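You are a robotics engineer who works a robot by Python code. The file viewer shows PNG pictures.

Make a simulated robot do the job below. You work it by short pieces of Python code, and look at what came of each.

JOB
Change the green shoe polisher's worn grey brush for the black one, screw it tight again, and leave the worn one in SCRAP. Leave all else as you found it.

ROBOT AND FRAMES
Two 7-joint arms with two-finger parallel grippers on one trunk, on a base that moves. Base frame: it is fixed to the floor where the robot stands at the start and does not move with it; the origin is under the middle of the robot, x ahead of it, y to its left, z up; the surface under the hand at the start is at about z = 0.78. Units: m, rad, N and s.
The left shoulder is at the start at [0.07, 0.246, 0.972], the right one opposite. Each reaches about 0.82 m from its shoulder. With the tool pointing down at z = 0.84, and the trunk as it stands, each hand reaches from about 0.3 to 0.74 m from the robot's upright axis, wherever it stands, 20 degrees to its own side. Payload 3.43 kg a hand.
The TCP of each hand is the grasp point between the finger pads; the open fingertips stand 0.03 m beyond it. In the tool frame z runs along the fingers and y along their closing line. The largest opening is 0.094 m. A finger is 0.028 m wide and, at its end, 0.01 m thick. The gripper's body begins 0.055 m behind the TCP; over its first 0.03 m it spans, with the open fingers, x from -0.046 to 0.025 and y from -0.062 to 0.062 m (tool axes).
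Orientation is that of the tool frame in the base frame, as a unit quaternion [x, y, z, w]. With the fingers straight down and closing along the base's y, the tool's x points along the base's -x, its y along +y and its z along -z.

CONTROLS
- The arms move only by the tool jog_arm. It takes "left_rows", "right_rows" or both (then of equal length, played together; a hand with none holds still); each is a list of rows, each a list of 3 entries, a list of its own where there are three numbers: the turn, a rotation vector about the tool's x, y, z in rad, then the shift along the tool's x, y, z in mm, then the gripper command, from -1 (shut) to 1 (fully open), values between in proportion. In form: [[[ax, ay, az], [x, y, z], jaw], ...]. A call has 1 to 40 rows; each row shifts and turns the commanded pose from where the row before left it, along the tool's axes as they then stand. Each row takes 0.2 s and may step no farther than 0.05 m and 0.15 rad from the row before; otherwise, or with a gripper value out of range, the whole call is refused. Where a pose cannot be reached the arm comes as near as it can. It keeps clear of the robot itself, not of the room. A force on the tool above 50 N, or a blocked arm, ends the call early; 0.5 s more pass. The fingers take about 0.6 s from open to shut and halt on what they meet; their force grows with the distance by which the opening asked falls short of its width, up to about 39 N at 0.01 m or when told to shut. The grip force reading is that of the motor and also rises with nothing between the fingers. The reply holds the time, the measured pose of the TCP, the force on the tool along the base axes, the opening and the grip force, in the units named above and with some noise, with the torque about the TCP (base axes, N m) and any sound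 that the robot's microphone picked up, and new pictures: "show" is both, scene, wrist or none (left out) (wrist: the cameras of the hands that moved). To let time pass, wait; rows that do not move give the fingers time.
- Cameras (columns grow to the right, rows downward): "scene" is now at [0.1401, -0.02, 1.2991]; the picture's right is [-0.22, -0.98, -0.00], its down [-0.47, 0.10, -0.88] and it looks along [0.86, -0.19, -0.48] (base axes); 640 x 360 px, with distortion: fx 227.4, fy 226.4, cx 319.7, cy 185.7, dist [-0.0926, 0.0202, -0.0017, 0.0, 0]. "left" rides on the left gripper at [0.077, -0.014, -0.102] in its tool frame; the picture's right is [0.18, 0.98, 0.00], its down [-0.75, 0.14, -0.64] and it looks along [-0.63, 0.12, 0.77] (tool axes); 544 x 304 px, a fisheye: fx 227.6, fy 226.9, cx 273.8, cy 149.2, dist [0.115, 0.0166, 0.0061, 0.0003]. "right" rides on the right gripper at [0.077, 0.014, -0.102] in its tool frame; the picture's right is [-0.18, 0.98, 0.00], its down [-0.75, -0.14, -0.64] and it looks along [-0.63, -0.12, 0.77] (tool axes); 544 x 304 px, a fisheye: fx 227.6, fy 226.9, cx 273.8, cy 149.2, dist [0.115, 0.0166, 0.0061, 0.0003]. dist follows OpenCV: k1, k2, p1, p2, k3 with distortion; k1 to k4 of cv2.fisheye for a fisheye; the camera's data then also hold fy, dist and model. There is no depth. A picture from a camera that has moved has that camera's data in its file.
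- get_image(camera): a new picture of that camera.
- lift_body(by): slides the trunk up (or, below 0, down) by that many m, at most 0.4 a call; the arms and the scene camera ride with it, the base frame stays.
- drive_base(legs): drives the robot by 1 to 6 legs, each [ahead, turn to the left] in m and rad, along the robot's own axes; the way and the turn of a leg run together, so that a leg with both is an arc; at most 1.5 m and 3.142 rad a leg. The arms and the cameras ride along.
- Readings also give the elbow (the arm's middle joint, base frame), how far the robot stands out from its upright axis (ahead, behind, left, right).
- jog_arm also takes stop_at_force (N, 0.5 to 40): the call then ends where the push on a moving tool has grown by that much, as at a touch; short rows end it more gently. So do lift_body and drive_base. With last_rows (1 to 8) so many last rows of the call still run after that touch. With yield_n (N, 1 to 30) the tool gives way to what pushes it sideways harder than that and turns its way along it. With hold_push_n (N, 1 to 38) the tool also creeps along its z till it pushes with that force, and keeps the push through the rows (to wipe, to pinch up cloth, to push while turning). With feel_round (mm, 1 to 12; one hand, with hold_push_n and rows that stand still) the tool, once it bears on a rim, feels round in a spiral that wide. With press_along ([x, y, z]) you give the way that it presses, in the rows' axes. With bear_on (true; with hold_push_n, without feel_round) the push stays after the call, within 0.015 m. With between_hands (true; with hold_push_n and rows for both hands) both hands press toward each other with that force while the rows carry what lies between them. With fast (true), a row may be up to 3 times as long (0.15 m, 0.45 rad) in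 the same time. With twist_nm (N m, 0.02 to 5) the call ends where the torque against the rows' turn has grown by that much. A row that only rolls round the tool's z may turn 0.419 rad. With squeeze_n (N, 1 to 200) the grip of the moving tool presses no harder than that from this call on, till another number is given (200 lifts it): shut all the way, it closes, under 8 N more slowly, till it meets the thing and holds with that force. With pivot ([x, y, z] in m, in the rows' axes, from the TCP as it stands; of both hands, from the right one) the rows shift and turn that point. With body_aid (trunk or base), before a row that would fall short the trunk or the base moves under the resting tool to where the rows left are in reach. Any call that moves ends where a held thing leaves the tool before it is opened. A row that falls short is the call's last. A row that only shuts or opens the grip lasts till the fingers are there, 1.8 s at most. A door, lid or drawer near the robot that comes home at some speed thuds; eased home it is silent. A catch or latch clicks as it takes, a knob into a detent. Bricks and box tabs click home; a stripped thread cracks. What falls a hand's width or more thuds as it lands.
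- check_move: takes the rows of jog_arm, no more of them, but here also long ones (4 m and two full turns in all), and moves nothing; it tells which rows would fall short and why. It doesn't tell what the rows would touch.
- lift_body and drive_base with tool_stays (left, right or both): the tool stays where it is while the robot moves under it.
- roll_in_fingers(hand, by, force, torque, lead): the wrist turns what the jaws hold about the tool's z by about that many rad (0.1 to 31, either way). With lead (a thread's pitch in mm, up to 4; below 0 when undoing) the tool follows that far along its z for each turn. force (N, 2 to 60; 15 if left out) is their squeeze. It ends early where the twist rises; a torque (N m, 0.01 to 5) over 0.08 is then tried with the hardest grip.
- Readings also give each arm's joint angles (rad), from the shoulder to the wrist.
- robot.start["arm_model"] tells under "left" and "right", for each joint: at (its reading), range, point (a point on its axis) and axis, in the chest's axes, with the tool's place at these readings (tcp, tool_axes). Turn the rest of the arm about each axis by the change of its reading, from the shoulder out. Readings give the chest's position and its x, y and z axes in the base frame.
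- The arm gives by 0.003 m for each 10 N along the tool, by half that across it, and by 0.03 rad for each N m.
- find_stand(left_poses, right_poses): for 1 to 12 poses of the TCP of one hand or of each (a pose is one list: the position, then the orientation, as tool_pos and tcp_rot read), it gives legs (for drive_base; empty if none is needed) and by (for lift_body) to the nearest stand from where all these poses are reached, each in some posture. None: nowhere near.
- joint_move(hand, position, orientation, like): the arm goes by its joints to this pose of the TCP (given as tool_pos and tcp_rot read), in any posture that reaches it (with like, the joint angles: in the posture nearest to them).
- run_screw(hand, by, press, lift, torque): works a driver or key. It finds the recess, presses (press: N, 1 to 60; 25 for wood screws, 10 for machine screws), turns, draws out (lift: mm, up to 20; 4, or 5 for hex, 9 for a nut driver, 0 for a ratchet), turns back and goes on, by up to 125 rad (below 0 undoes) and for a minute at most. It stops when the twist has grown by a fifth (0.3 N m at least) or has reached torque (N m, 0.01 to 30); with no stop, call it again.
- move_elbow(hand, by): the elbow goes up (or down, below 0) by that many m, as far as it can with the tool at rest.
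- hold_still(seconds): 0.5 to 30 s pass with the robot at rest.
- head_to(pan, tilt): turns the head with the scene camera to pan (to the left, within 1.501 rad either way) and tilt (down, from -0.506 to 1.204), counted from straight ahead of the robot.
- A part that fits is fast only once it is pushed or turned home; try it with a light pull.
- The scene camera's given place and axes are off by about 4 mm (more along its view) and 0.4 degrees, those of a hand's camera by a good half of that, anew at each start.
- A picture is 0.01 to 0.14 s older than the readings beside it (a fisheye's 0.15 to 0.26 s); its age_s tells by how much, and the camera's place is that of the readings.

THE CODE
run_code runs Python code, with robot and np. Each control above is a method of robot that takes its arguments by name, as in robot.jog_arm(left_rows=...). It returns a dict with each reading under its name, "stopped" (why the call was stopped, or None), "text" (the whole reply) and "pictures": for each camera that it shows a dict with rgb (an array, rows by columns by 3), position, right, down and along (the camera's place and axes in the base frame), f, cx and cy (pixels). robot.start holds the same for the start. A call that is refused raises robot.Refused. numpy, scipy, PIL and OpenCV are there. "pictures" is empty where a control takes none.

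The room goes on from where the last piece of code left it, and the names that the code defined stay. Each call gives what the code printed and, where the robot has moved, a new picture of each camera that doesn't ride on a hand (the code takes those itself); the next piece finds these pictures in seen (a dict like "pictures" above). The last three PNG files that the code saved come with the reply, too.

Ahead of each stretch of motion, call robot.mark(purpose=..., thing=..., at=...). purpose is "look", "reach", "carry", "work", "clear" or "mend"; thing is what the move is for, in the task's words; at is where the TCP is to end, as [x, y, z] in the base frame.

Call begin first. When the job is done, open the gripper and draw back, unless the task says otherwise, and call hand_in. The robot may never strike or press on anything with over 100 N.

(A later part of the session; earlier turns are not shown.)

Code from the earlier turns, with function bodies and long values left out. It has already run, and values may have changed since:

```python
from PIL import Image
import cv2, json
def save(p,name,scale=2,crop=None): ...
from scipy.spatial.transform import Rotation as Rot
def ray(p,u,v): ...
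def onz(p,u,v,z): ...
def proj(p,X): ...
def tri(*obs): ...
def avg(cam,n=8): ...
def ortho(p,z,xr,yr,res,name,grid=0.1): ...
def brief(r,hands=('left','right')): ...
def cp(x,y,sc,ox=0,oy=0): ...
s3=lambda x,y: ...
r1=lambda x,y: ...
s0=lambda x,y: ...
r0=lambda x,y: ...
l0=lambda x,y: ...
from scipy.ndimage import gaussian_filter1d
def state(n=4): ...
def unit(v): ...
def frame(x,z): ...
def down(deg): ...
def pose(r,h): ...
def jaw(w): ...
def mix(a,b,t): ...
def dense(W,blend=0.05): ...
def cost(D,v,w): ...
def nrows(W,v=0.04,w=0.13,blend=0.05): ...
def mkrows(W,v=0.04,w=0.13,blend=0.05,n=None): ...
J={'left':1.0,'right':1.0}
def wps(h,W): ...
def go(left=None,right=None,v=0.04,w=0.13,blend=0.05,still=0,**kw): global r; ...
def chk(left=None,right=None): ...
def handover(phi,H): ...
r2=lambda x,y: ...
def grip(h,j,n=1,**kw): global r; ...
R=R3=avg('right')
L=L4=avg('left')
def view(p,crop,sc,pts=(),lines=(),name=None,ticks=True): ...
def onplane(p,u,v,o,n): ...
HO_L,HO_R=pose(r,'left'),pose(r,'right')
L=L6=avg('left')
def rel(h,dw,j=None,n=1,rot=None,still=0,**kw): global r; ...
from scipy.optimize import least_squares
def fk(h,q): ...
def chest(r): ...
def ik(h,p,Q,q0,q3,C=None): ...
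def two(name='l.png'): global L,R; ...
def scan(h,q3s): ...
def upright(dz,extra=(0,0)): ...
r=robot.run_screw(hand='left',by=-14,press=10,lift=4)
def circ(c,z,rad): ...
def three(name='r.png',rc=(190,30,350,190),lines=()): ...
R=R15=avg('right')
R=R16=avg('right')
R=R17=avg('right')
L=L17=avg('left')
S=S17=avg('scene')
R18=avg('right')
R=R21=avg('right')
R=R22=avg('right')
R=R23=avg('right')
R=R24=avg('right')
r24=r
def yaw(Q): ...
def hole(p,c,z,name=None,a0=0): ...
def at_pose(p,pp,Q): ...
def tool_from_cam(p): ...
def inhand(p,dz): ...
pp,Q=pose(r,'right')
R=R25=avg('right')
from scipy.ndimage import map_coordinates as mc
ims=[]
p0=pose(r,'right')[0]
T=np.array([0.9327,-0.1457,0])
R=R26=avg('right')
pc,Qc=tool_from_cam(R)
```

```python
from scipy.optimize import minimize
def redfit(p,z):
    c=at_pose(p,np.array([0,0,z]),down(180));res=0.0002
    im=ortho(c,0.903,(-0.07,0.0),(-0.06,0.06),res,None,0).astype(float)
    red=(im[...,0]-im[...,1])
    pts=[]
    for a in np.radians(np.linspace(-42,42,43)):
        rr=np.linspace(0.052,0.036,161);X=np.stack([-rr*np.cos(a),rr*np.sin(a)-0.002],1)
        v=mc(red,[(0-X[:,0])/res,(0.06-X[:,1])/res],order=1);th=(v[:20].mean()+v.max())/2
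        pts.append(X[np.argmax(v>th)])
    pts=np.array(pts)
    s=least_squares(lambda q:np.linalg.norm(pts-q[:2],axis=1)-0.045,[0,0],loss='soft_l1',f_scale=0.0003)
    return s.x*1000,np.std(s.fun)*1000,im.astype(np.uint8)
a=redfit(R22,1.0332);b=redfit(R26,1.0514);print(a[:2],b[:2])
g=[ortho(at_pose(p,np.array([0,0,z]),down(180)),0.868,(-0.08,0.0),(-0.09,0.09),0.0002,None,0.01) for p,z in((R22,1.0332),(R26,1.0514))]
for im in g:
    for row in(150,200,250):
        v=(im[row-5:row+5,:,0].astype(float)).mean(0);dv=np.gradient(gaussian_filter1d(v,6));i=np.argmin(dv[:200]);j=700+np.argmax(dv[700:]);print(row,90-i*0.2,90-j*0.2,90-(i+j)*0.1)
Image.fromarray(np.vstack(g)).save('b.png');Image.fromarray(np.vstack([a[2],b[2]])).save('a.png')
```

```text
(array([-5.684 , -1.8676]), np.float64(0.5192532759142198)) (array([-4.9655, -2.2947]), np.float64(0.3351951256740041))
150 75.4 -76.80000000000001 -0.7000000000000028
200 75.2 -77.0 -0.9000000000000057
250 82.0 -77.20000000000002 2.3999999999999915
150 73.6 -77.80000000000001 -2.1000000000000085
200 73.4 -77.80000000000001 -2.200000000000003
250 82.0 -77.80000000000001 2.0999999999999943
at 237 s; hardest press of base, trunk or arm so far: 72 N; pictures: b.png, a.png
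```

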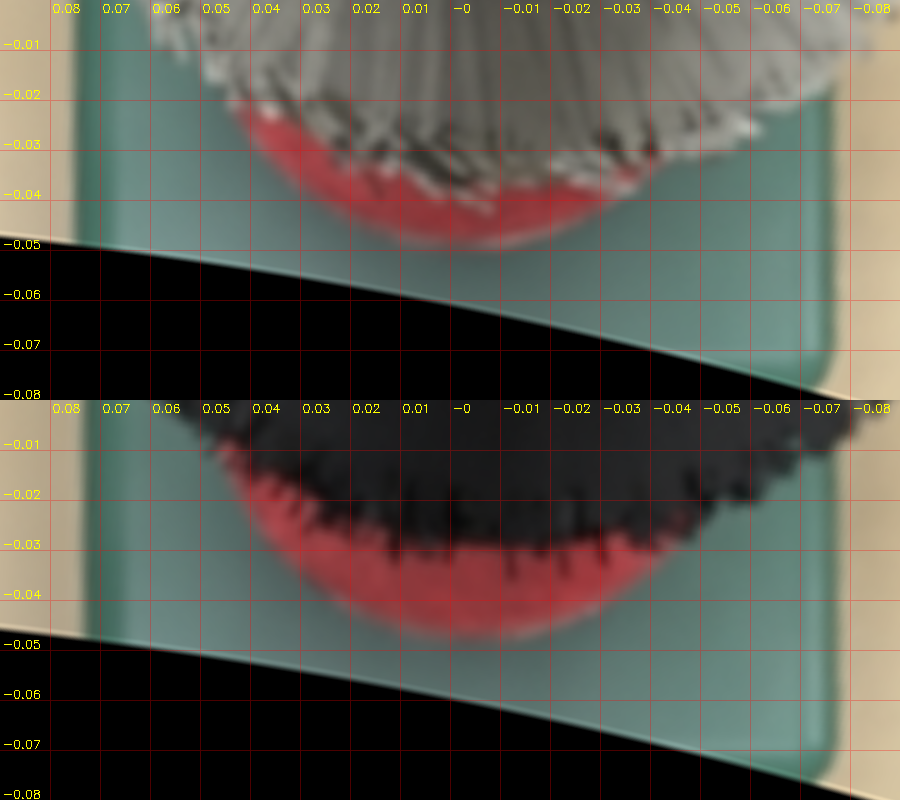

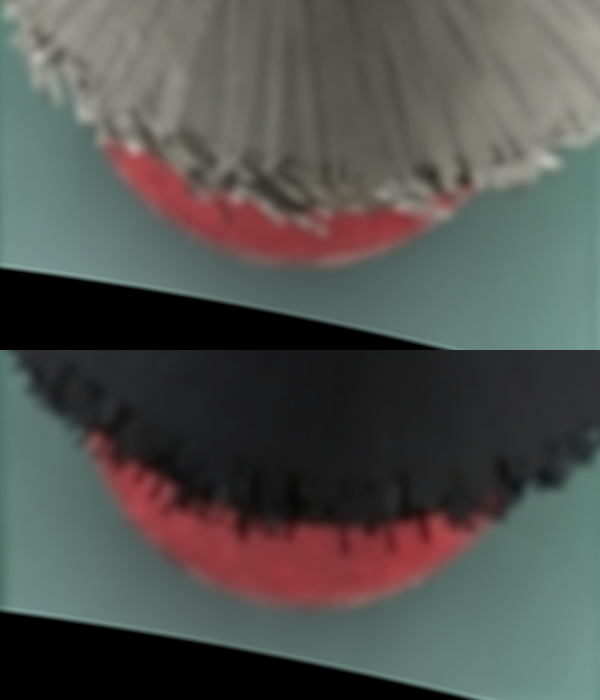

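```python
def steps(h,ds,j=None,**kw):
    global r
    p,Q=pose(r,h);j=J[h] if j is None else j
    r=robot.jog_arm(**{h+'_rows':[[[0,0,0],Q.inv().apply(np.array(x,float)).tolist(),j] for x in ds]},**kw)
    print('moved mm',(pose(r,h)[0]-p)*1000);brief(r,(h,))
steps('right',[[-0.4,-1.0,-2]]+[[0,0,-1.5]]*8+[[0,0,-4]]*12+[[0,0,-1.5]]*7,stop_at_force=6)
R=R27=avg('right');r27=r;L=avg('left');S=avg('scene');three()
```

```text
moved mm [ -2.5  -0.6 -40.8]
t 241.0 stopped: stopped in row 18 (right hand): the force on the tool changed by as much as was asked; the commanded pose now lies on the row's line, as far along as the tool got base [0.8185, 0.3647, -1.41] chest [0.8185, 0.3684, 1.1704]
right [0.9309, -0.1447, 1.0101] [0.05, 0.999, -0.001, -0.001] F [-2.9, -0.8, -1.8] T [-0.03, -0.01, 0.02] w 0.0392 g 26.0 q [1.969, 0.084, 1.126, 1.306, -0.606, -1.569, 0.222]
   right joints allow a turn about the tool's z of : [3.142, -3.84]
   hardest press of base, trunk or arm so far : 72 N
   stops so far : 1
   stopped in row 18 (right hand) : the force on the tool changed by as much as was asked; the commanded pose now lies on the row's line, as far along as the tool got
at 241 s; hardest press of base, trunk or arm so far: 72 N; pictures: scene, r.png
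```

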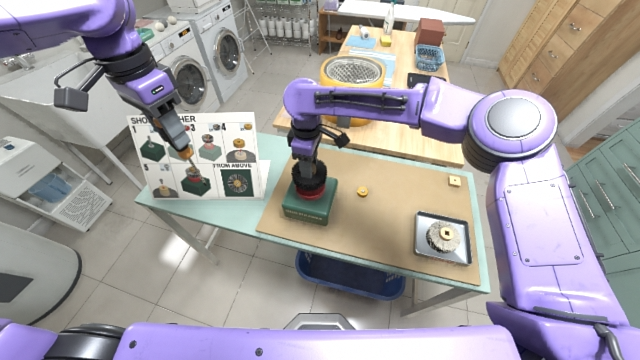

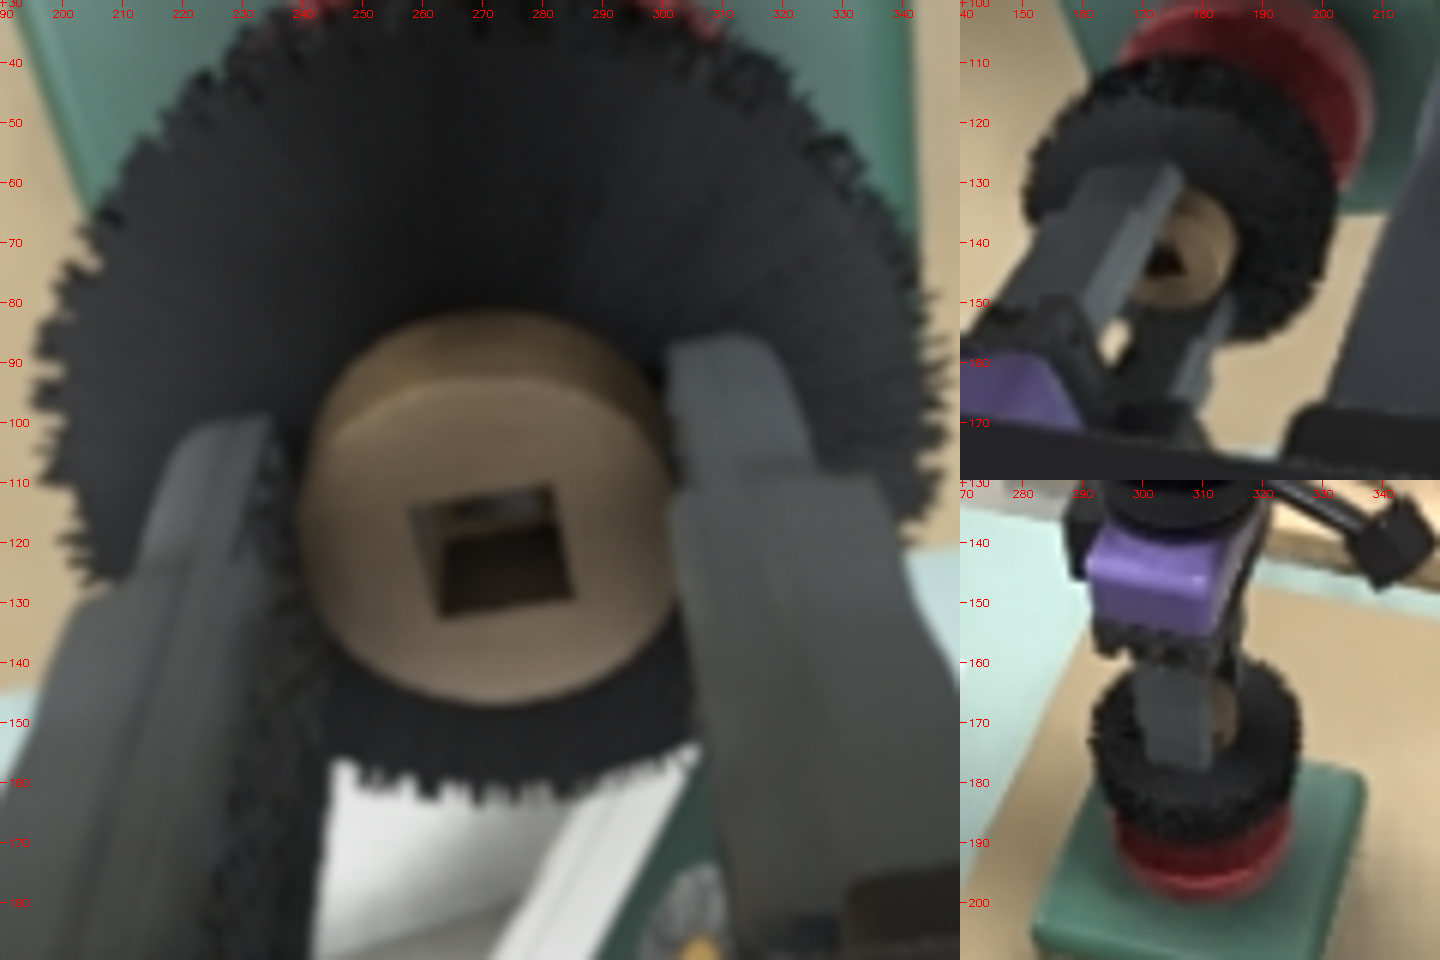

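```python
robot.mark(purpose='work',thing='black brush (press home)',at=[0.931,-0.145,0.986])
steps('right',[[-0.8,-0.2,-2]]+[[0,0,-3]]*6+[[0,0,-1.2]]*9,stop_at_force=12)
R=R28=avg('right');r28=r;L=avg('left');S=avg('scene');three()
```

```text
moved mm [ -0.6  -1.3 -20.6]
t 244.4 stopped: stopped in row 15 (right hand): the force on the tool changed by as much as was asked; the commanded pose now lies on the row's line, as far along as the tool got base [0.8185, 0.3647, -1.41] chest [0.8189, 0.3689, 1.1703]
right [0.9303, -0.146, 0.9895] [0.05, 0.999, -0.001, -0.001] F [-0.6, 0.4, 0.6] T [0.03, -0.01, 0.02] w 0.0392 g 26.8 q [1.944, 0.079, 1.1, 1.309, -0.637, -1.52, 0.204]
   right joints allow a turn about the tool's z of : [3.142, -3.84]
   hardest press of base, trunk or arm so far : 72 N
   stops so far : 1
   stopped in row 15 (right hand) : the force on the tool changed by as much as was asked; the commanded pose now lies on the row's line, as far along as the tool got
at 244 s; hardest press of base, trunk or arm so far: 72 N; pictures: scene, r.png
```

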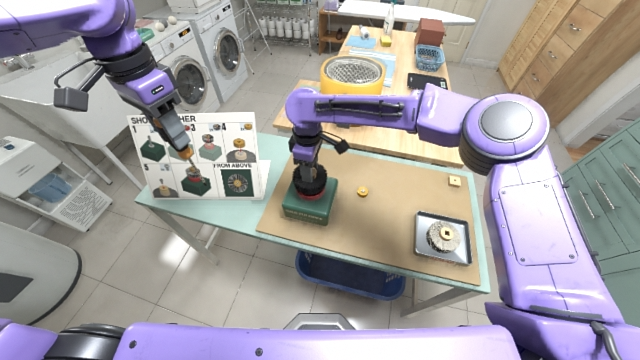

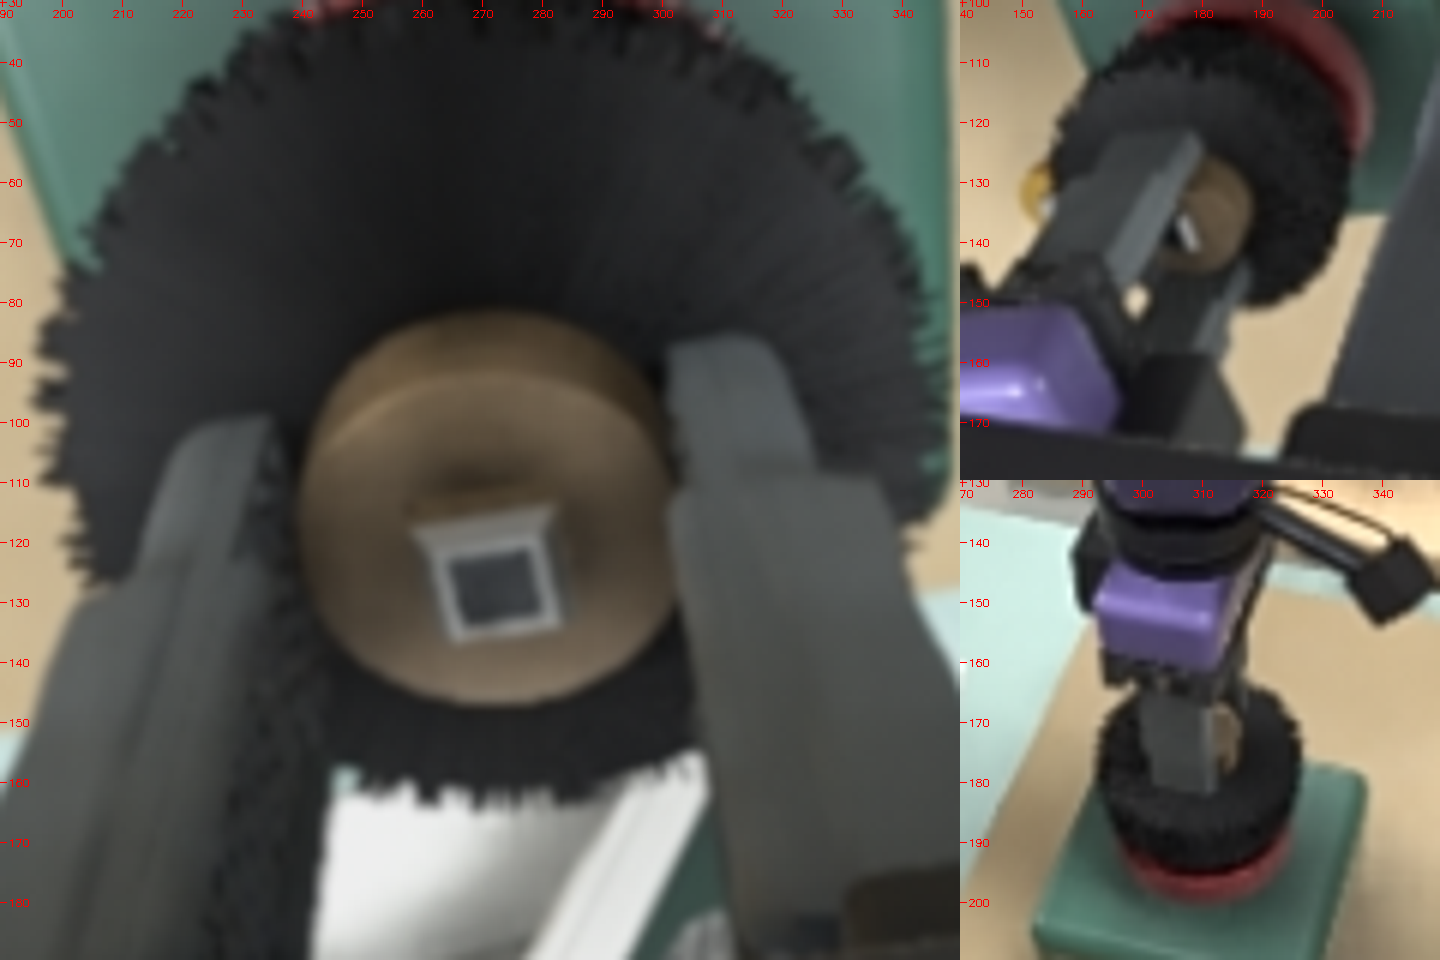

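```python
p0=pose(r,'right')[0]
robot.mark(purpose='clear',thing='black brush',at=(p0+[0,0,0.05]).tolist())
grip('right',jaw(0.06),1)
R29=avg('right')
C0=np.array([0.7651,-0.2239,0.8235])
robot.mark(purpose='reach',thing='yellow cap with its screw',at=C0.tolist())
go(right=[(p0+[0,0,0.06],),(C0*[1,1,0]+[0,0,1.02],down(173.8)),(C0+[0,0,0.016],None,jaw(0.056))],v=0.035,blend=0.04,still=1)
R=R30=avg('right');r30=r;L=L30=avg('left');S=S30=avg('scene')
print(tool_from_cam(R)[0],yaw(tool_from_cam(R)[1]))
Image.fromarray(np.vstack([np.hstack([view(p,(155,112,200,152),12) for p in(L17,L30)]),np.hstack([view(p,(288,155,333,195),12) for p in(S17,S30)])])).save('l.png')
Image.fromarray(np.hstack([view(p,(225,55,315,155),6) for p in(R18,R30,R29)])).save('r.png')
```

```text
t 245.0 stopped: None base [0.8185, 0.3647, -1.41] chest [0.8193, 0.3678, 1.1694]
right [0.9306, -0.1461, 0.9894] [0.05, 0.999, -0.001, -0.001] F [-0.2, 0.1, -0.3] T [0.02, 0.01, -0.01] w 0.0599 g 0.1 q [1.944, 0.079, 1.1, 1.311, -0.637, -1.518, 0.204]
   left_mean force : [-0.1, 0.3, -0.78]
   right_mean force : [-0.46, 0.14, 0.5]
   right joints allow a turn about the tool's z of : [3.142, -3.84]
   hardest press of base, trunk or arm so far : 72 N
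   stops so far : 1
right err mm [-0.2  0.5  0.9] deg [0.     0.     0.0119] rows 14
t 248.6 stopped: None base [0.8185, 0.3647, -1.41] chest [0.8182, 0.368, 1.1707]
right [0.7649, -0.2234, 0.8404] [0.054, 0.999, 0.0, 0.0] F [0.7, 0.6, 0.6] T [-0.04, -0.01, 0.06] w 0.0566 g 0.0 q [1.667, 0.421, 0.995, 1.304, -0.967, -1.272, -0.15]
   right joints allow a turn about the tool's z of : [4.014, -2.967]
   hardest press of base, trunk or arm so far : 72 N
   stops so far : 1
[ 0.7646 -0.2228  0.8404] 173.7572364542059
at 249 s; hardest press of base, trunk or arm so far: 72 N; pictures: scene, l.png, r.png
```

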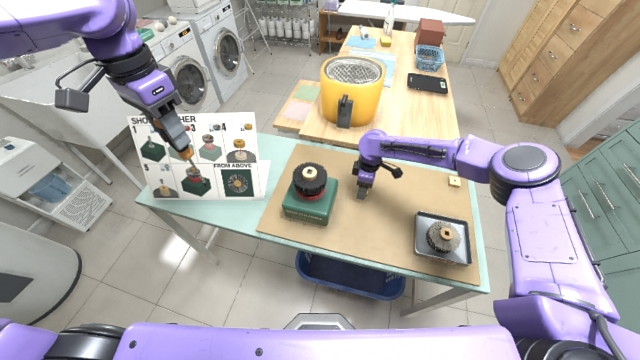

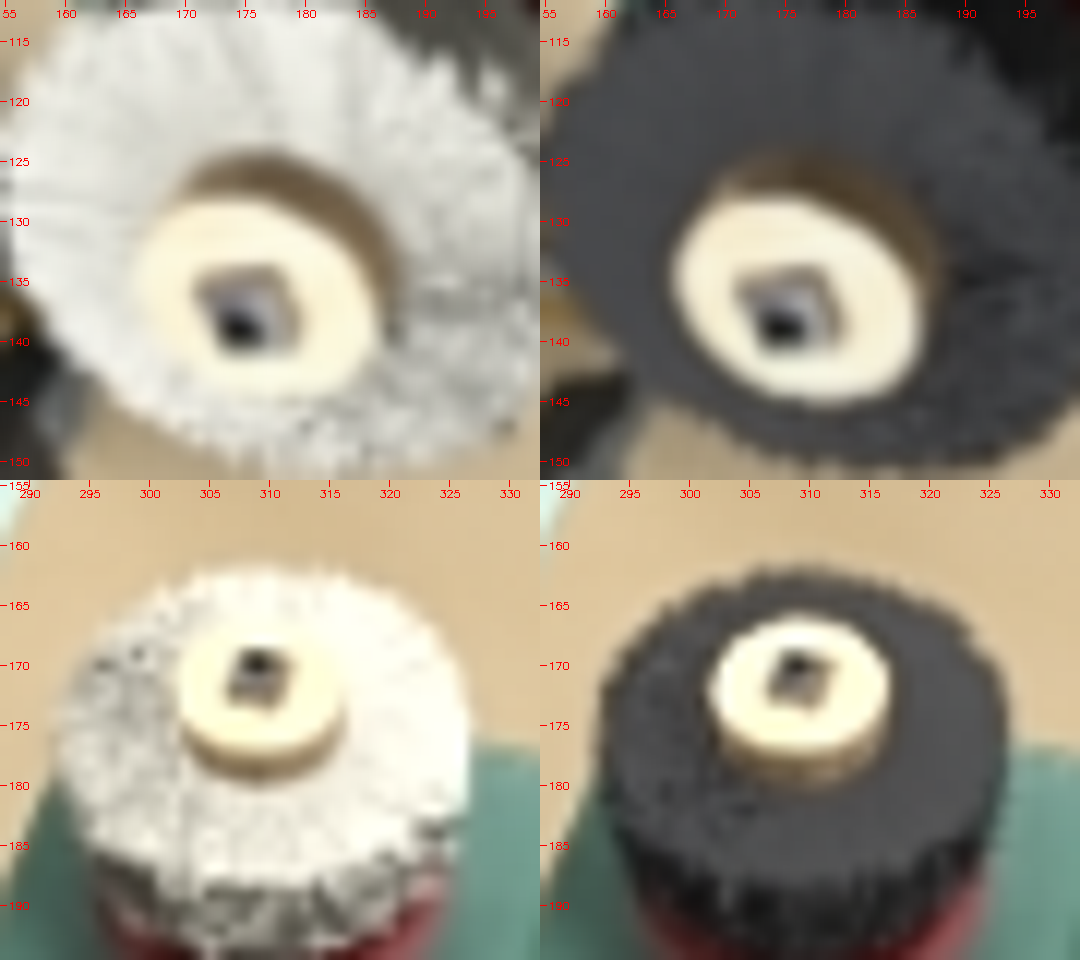

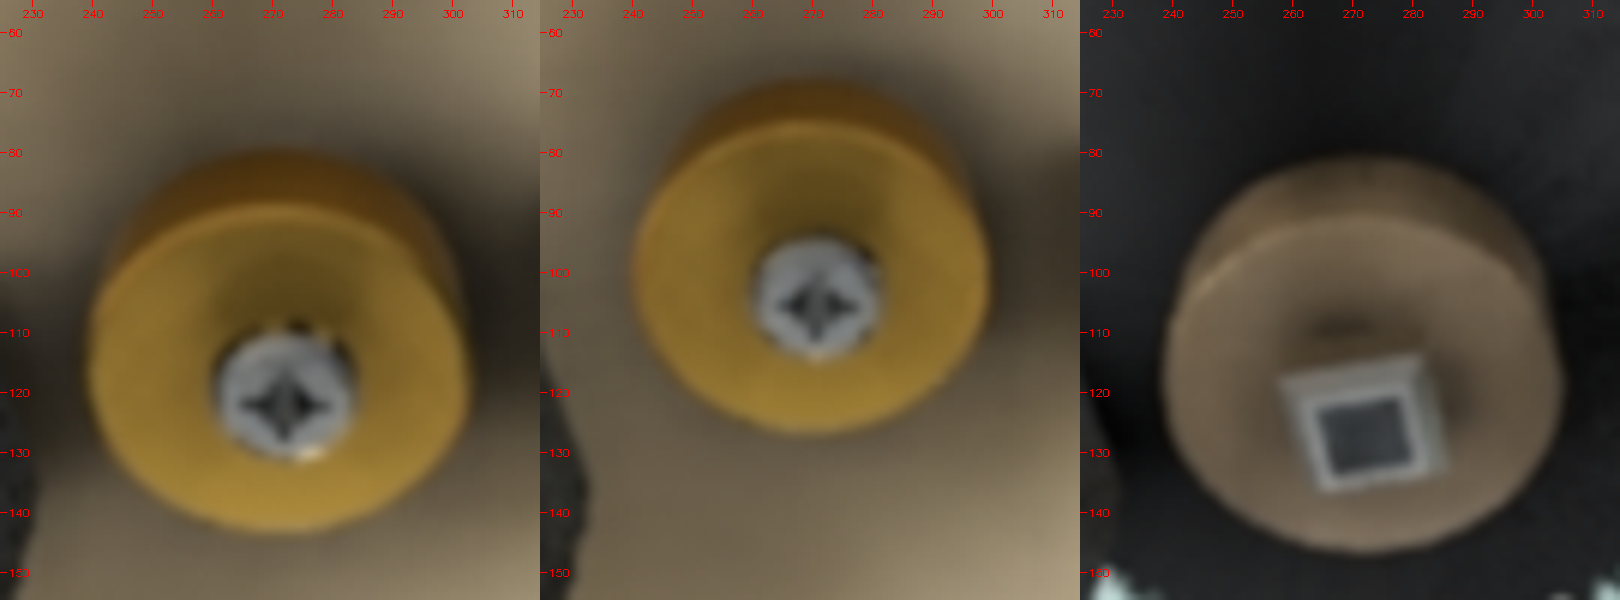

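```python
rel('right',[0.3,-0.7,-16.6],j=jaw(0.052),n=3)
grip('right',-1,4,squeeze_n=18)
R=R31=avg('right');r31=r
print(tool_from_cam(R)[0],yaw(tool_from_cam(R)[1]))
Image.fromarray(np.hstack([view(p,(225,65,315,155),8) for p in(R17,R31)])).save('r.png')
```

```text
moved mm [ -1.2  -0.5 -16.7]
t 249.5 stopped: None base [0.8185, 0.3647, -1.41] chest [0.8182, 0.368, 1.1707]
right [0.7637, -0.2239, 0.8237] [0.054, 0.999, 0.0, 0.0] F [-0.6, -0.4, 0.1] T [0.03, 0.0, 0.02] w 0.0519 g 0.0 q [1.634, 0.403, 0.983, 1.272, -0.981, -1.241, -0.169]
   right joints allow a turn about the tool's z of : [4.014, -2.967]
   hardest press of base, trunk or arm so far : 72 N
   stops so far : 1
t 251.2 stopped: None base [0.8185, 0.3647, -1.41] chest [0.8181, 0.3682, 1.1707]
right [0.7639, -0.2243, 0.8233] [0.054, 0.999, 0.0, -0.001] F [-1.2, 0.7, 0.3] T [0.02, -0.01, 0.0] w 0.0378 g 16.2 q [1.632, 0.401, 0.983, 1.267, -0.979, -1.241, -0.171]
   left_mean force : [0.12, 0.05, -1.11]
   right_mean force : [-0.08, 0.3, 0.25]
   right joints allow a turn about the tool's z of : [4.014, -2.967]
   hardest press of base, trunk or arm so far : 72 N
   stops so far : 1
[ 0.7661 -0.2235  0.8226] 173.7008358624395
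at 251 s; hardest press of base, trunk or arm so far: 72 N; pictures: scene, r.png
```

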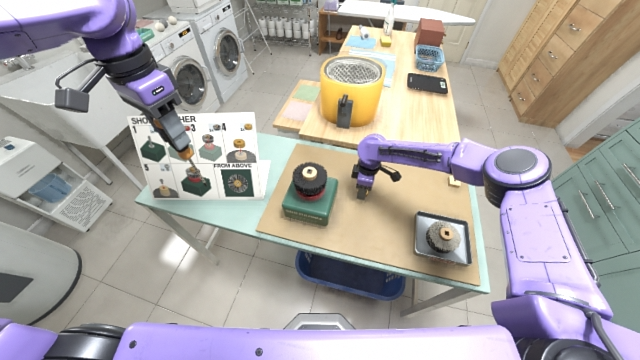

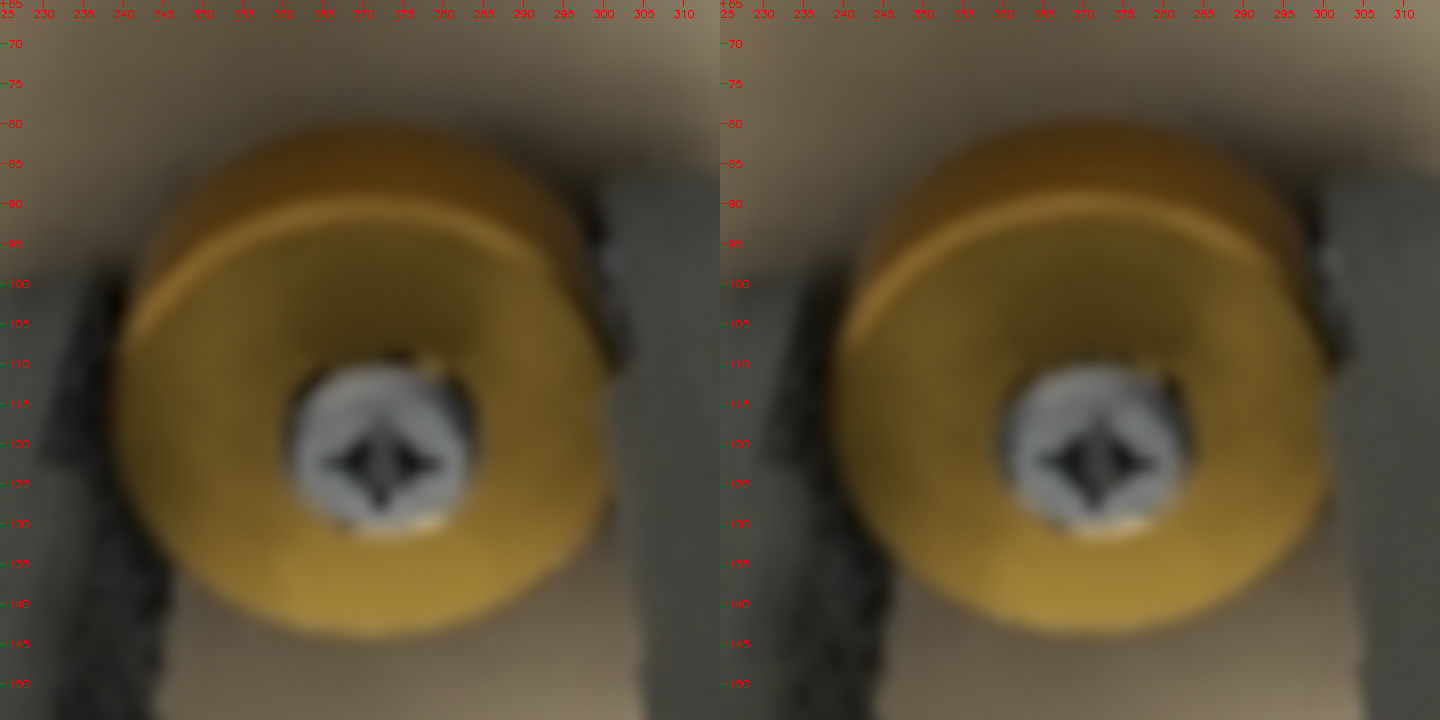

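```python
p0=pose(r,'right')[0];T=np.array([0.9335,-0.1466,0])
robot.mark(purpose='carry',thing='yellow cap with its screw, onto the spindle',at=(T+[0,0,1.001]).tolist())
go(right=[(p0*[1,1,0]+[0,0,1.045],down(174.1)),(T+[0,0,1.045],),(T+[0,0,1.015],)],v=0.032,blend=0.07,still=2)
R=R32=avg('right');r32=r;L=avg('left');S=avg('scene')
pc,Qc=tool_from_cam(R);print(pc,Qc.apply([0,0,1]),yaw(Qc))
three()
zz=(pc[2]+pose(r,'right')[0][2])/2
g=[ortho(at_pose(p,np.array([0,0,z]),down(180)),0.966,(-0.035,0.005),(-0.035,0.03),0.0001,None,0.005)[:400,:650] for p,z in((R15,1.0009),(R16,1.0247),(R32,zz),(R21,0.986))]
g=[np.clip(i*1.6,0,255).astype(np.uint8) for i in g]
Image.fromarray(np.vstack([np.hstack(g[:2]),np.hstack(g[2:])])).save('a.png')
```

```text
right err mm [ 2.7  1.1 -1.2] deg [ 0.      0.     -0.2881] rows 15
t 254.8 stopped: None base [0.8185, 0.3647, -1.41] chest [0.8185, 0.3683, 1.1704]
right [0.9362, -0.1455, 1.0138] [0.054, 0.999, 0.0, 0.0] F [-0.7, 1.1, -0.7] T [-0.02, -0.01, 0.01] w 0.0378 g 16.3 q [1.984, 0.066, 1.11, 1.285, -0.574, -1.564, 0.213]
   left_mean force : [0.21, -0.23, -0.71]
   right_mean force : [0.22, -0.53, -0.87]
   right joints allow a turn about the tool's z of : [2.967, -3.84]
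   hardest press of base, trunk or arm so far : 72 N
   stops so far : 1
[ 0.9366 -0.1457  1.0149] [ 0.0014 -0.0008 -1.    ] 173.71871535218136
at 255 s; hardest press of base, trunk or arm so far: 72 N; pictures: scene, r.png, a.png
```

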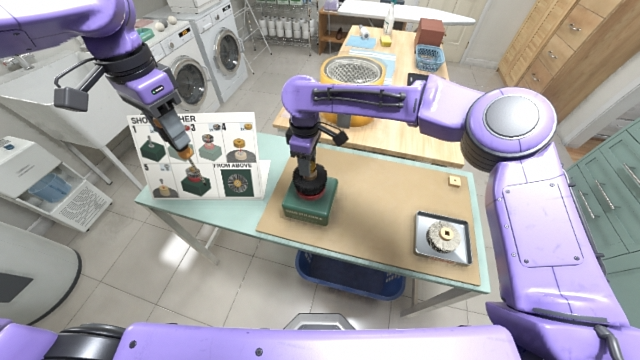

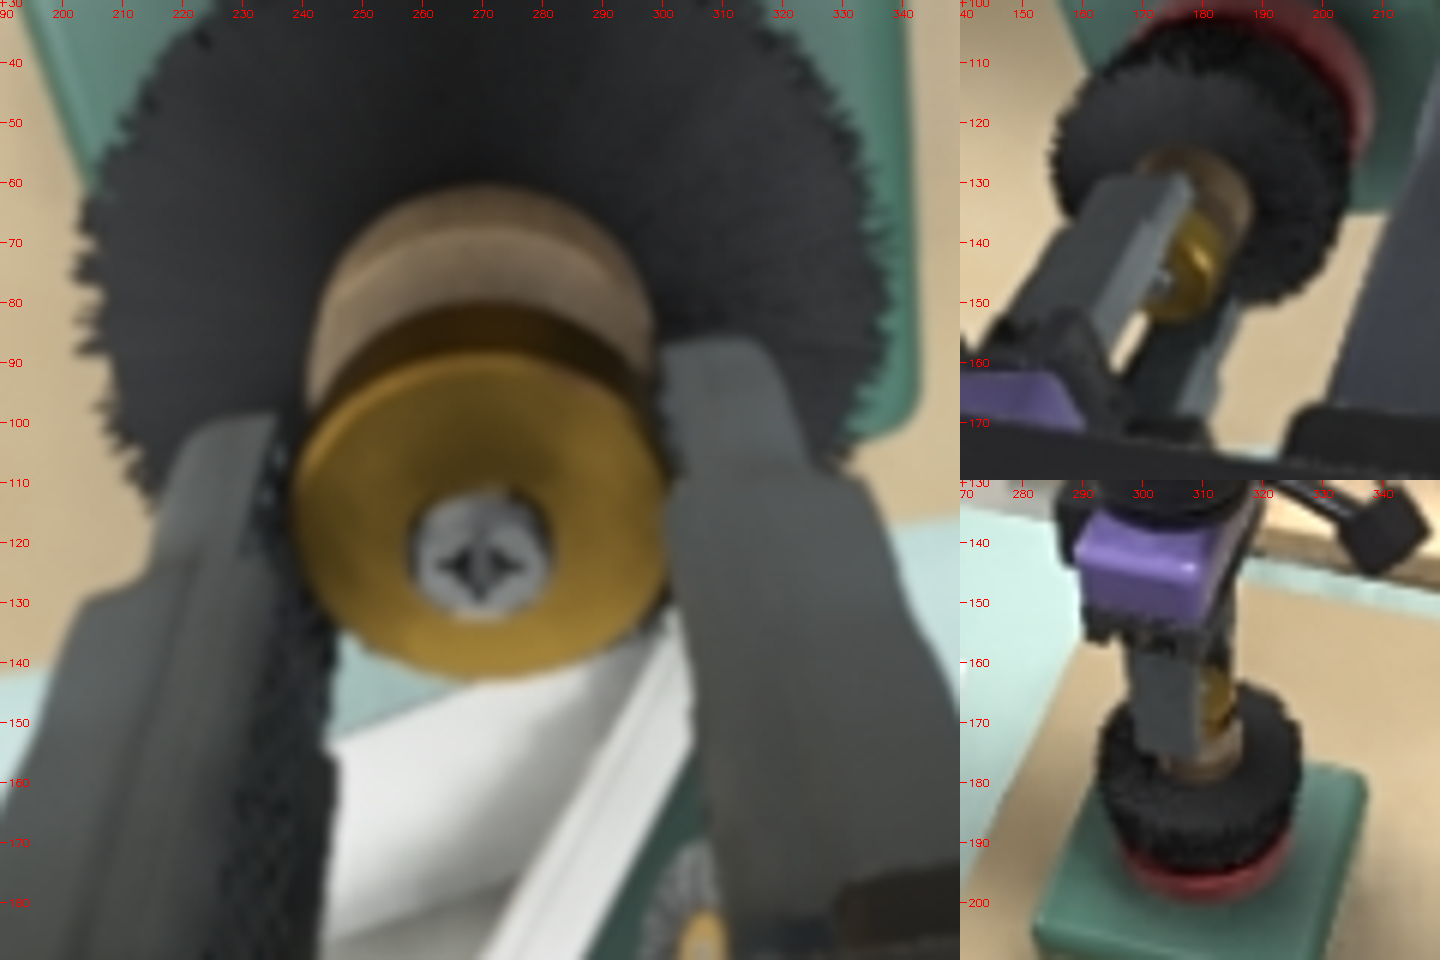

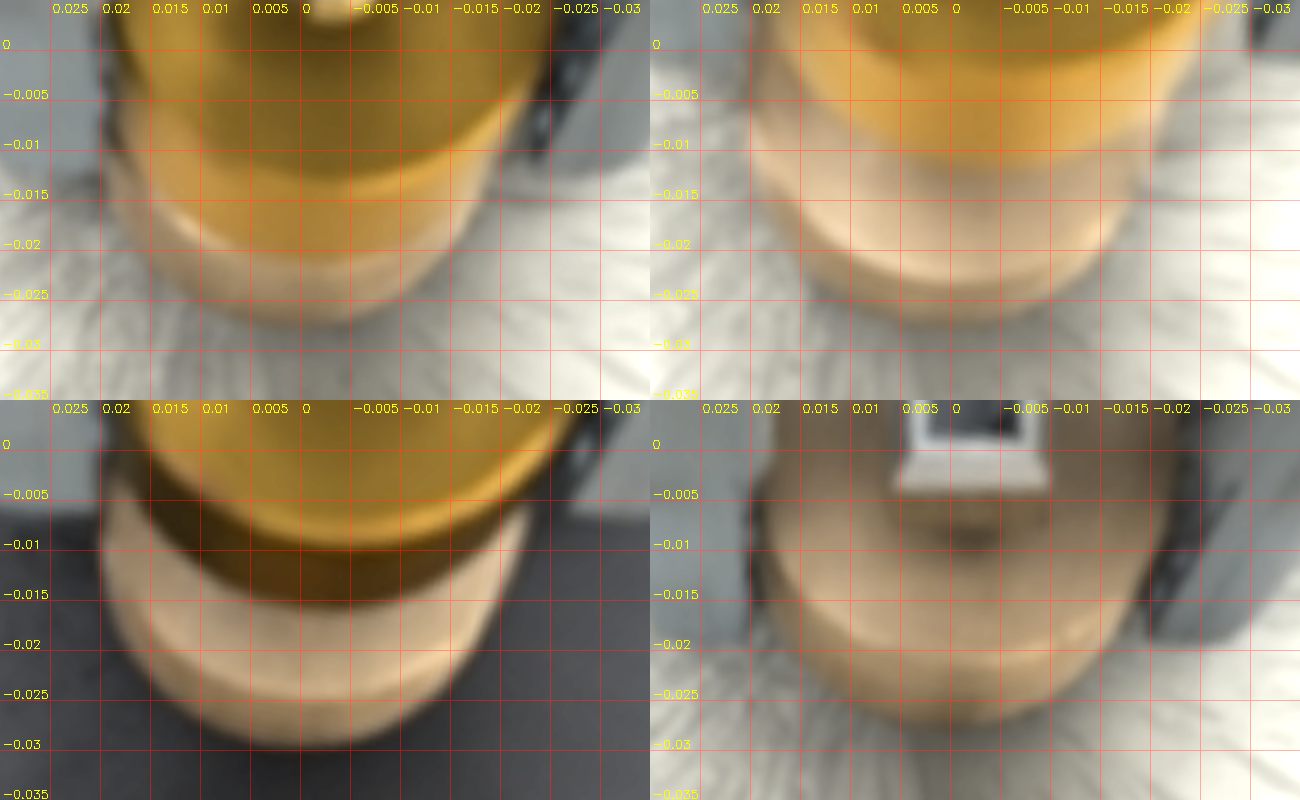

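```python
steps('right',[[-1.8,-0.4,-1],[-1.0,-0.1,-1]]+[[0,0,-1.2]]*13,stop_at_force=5)
R=R33=avg('right');r33=r;L=avg('left');S=avg('scene')
pc,Qc=tool_from_cam(R);print(pc,Qc.apply([0,0,1]),yaw(Qc))
three();Image.fromarray(np.hstack([view(p,(225,60,315,155),8) for p in(R15,R33)])).save('a.png')
```

```text
moved mm [ -2.8   0.4 -12.1]
t 258.3 stopped: stopped in row 15 (right hand): the force on the tool changed by as much as was asked; the commanded pose now lies on the row's line, as far along as the tool got base [0.8185, 0.3647, -1.41] chest [0.8188, 0.3685, 1.1703]
right [0.9334, -0.1451, 1.0017] [0.054, 0.999, 0.0, 0.0] F [1.7, 0.6, 0.5] T [0.03, -0.04, -0.02] w 0.0378 g 16.3 q [1.972, 0.072, 1.093, 1.3, -0.597, -1.527, 0.202]
   right joints allow a turn about the tool's z of : [2.967, -3.84]
   hardest press of base, trunk or arm so far : 72 N
   stops so far : 1
   stopped in row 15 (right hand) : the force on the tool changed by as much as was asked; the commanded pose now lies on the row's line, as far along as the tool got
[ 0.9335 -0.1457  1.0012] [ 0.0025  0.0004 -1.    ] 173.72296657537046
at 258 s; hardest press of base, trunk or arm so far: 72 N; pictures: scene, r.png, a.png
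```

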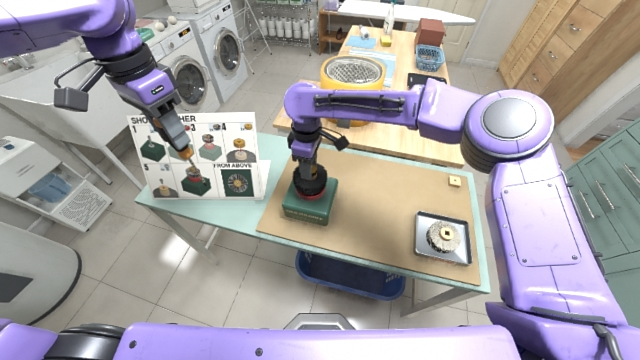

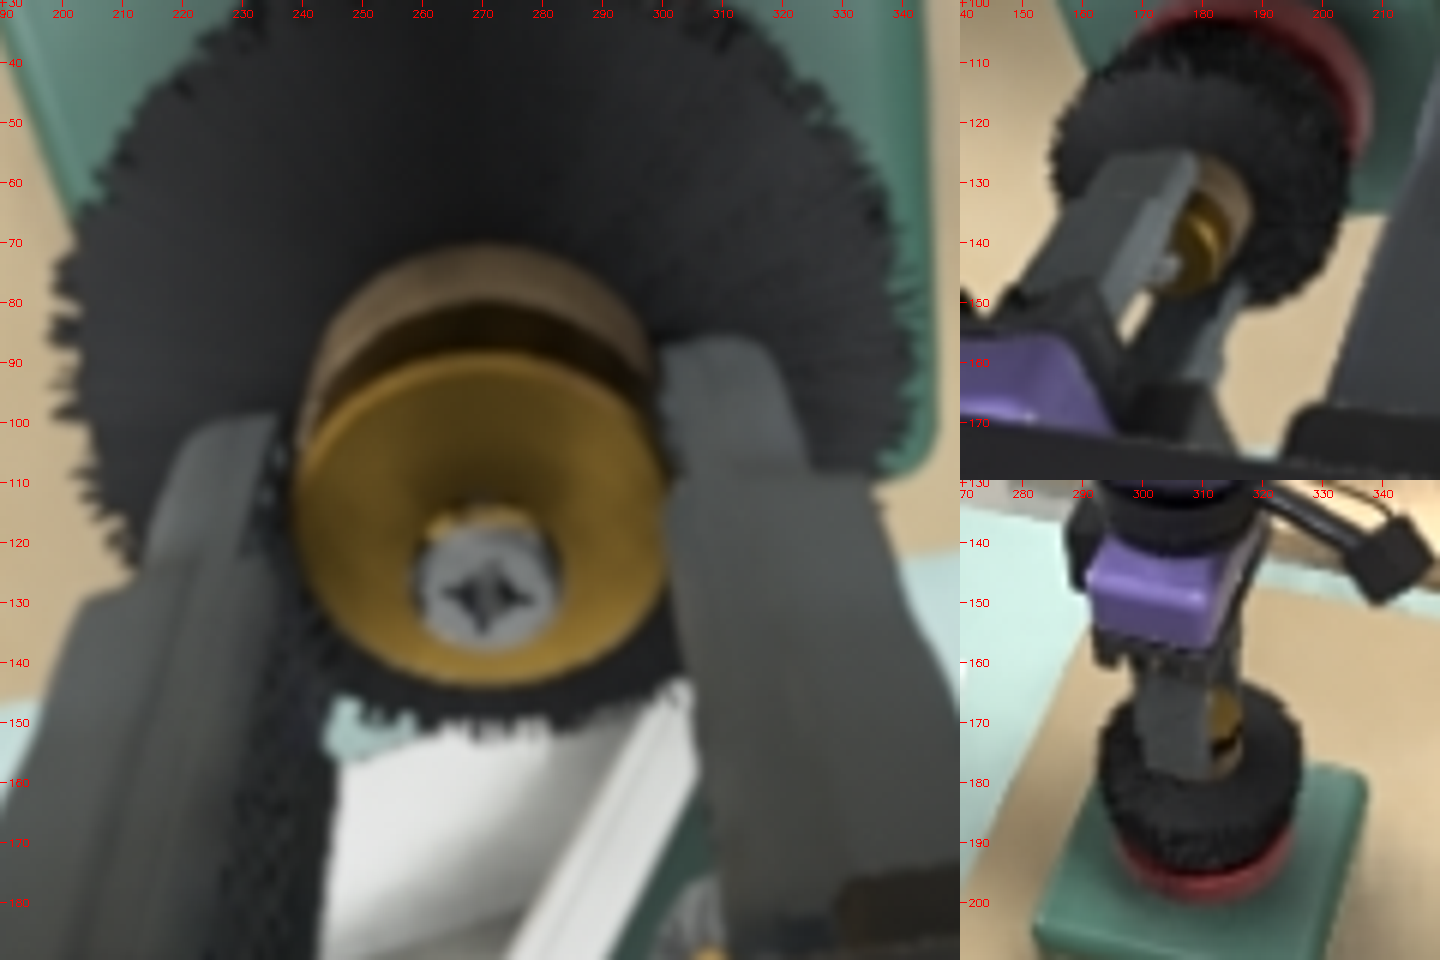

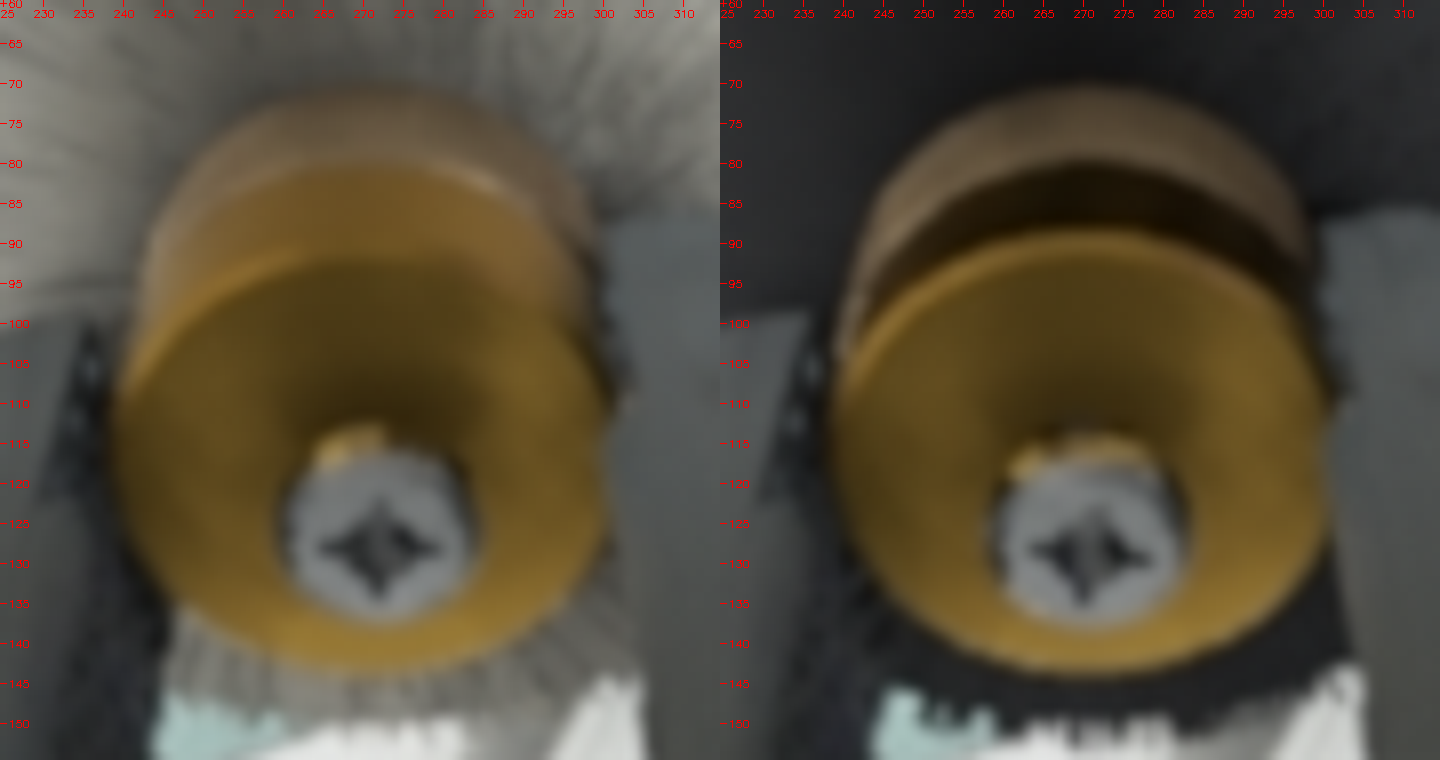

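```python
p0=pose(r,'right')[0]
robot.mark(purpose='clear',thing='yellow cap with its screw',at=HO_R[0].tolist())
grip('right',jaw(0.062),1)
R34=avg('right')
go(right=[(p0+[0,0,0.07],),(HO_R[0],HO_R[1],jaw(0.07))],v=0.03,blend=0.035,squeeze_n=200)
T=np.array([0.9312,-0.1448,1.1755])
robot.mark(purpose='carry',thing='screwdriver, to the screw',at=T.tolist())
go(left=[(T+[0,0,0.035],down(68)),(T,)],v=0.032,blend=0.03,still=1)
r=robot.move_elbow(hand='left',by=1.29-r['left_elbow'][2]);brief(r,('left',));two()
```

```text
t 258.9 stopped: None base [0.8185, 0.3647, -1.41] chest [0.8181, 0.3681, 1.1704]
right [0.9316, -0.1474, 1.0007] [0.054, 0.999, 0.0, 0.0] F [-1.1, 0.8, -0.5] T [0.02, 0.0, 0.02] w 0.0618 g 0.1 q [1.97, 0.073, 1.093, 1.3, -0.599, -1.527, 0.202]
   left_mean force : [0.15, 0.11, -0.71]
   right_mean force : [1.07, 0.12, 0.17]
   right joints allow a turn about the tool's z of : [2.967, -3.84]
   hardest press of base, trunk or arm so far : 72 N
   stops so far : 1
right err mm [ 0.9 -0.2  1.2] deg [-0.1055  0.0058 -0.0444] rows 11
t 261.5 stopped: None base [0.8185, 0.3647, -1.41] chest [0.8174, 0.368, 1.1701]
right [0.7784, -0.1208, 1.1311] [0.051, 0.92, -0.026, 0.387] F [-0.9, 0.6, -0.4] T [0.04, -0.05, 0.02] w 0.0706 g 0.1 q [2.047, 1.117, 1.319, 2.042, -0.684, -1.058, -0.211]
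   right joints allow a turn about the tool's z of : [4.538, -2.967]
   hardest press of base, trunk or arm so far : 72 N
   stops so far : 1
left err mm [0.2 1.1 0.6] deg [ 0.0641 -0.095   0.2381] rows 11
t 264.5 stopped: None base [0.8185, 0.3647, -1.41] chest [0.8177, 0.3679, 1.1699]
left [0.9314, -0.1437, 1.1761] [0.828, 0.561, 0.001, 0.0] F [0.0, 0.0, -1.1] T [-0.04, 0.02, -0.03] w 0.0298 g 37.8 q [2.449, 0.089, 0.853, 1.262, -0.021, -1.747, 0.761]
   left joints allow a turn about the tool's z of : [4.712, -2.618]
   hardest press of base, trunk or arm so far : 72 N
   stops so far : 1
t 266.0 stopped: None base [0.8185, 0.3647, -1.41] chest [0.8175, 0.3681, 1.1699]
left [0.9317, -0.1434, 1.1761] [0.828, 0.561, 0.001, 0.0] F [0.4, -0.5, -0.8] T [-0.01, -0.01, -0.01] w 0.0298 g 38.0 q [2.03, 0.264, 1.497, 1.264, -0.4, -2.176, 1.239]
   hardest press of base, trunk or arm so far : 72 N
   stops so far : 1
tool z [ 0.0017  0.0011 -1.    ] yaw 68.23817889618655
at 266 s; hardest press of base, trunk or arm so far: 72 N; pictures: scene, l.png
```

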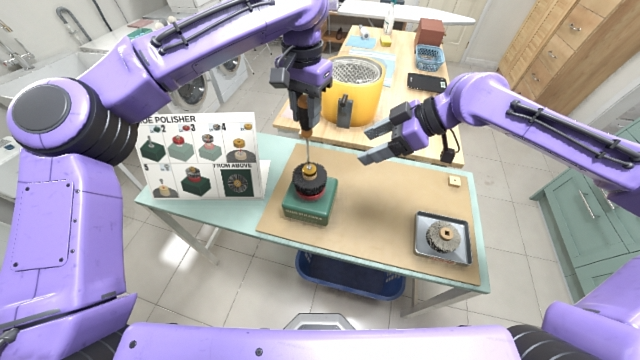

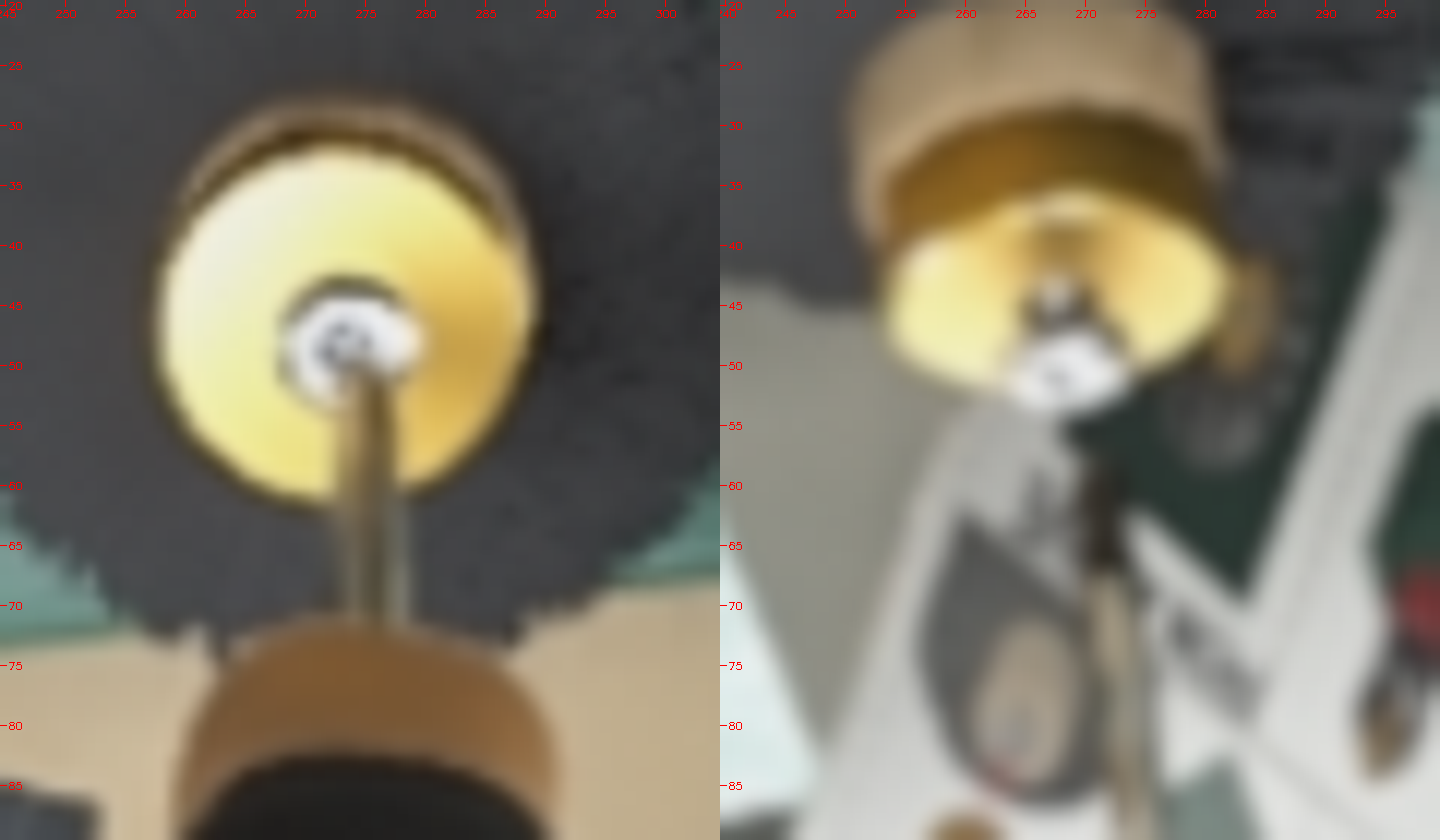

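```python
robot.mark(purpose='reach',thing='screw',at=(pose(r,'left')[0]+[-0.0025,-0.0018,-0.002]).tolist())
rel('left',[-2.5,-1.8,-2]);two();R35=R
```

```text
moved mm [-3.7 -2.7 -3.1]
t 266.6 stopped: None base [0.8185, 0.3647, -1.41] chest [0.8174, 0.3679, 1.1699]
left [0.928, -0.1461, 1.173] [0.828, 0.561, 0.001, 0.0] F [0.9, 0.1, -0.6] T [0.02, 0.02, -0.02] w 0.0298 g 38.0 q [2.028, 0.253, 1.494, 1.253, -0.403, -2.171, 1.234]
   left joints allow a turn about the tool's z of : [4.712, -2.618]
   hardest press of base, trunk or arm so far : 72 N
   stops so far : 1
tool z [ 0.0017  0.0011 -1.    ] yaw 68.23817889618655
at 267 s; hardest press of base, trunk or arm so far: 72 N; pictures: scene, l.png
```

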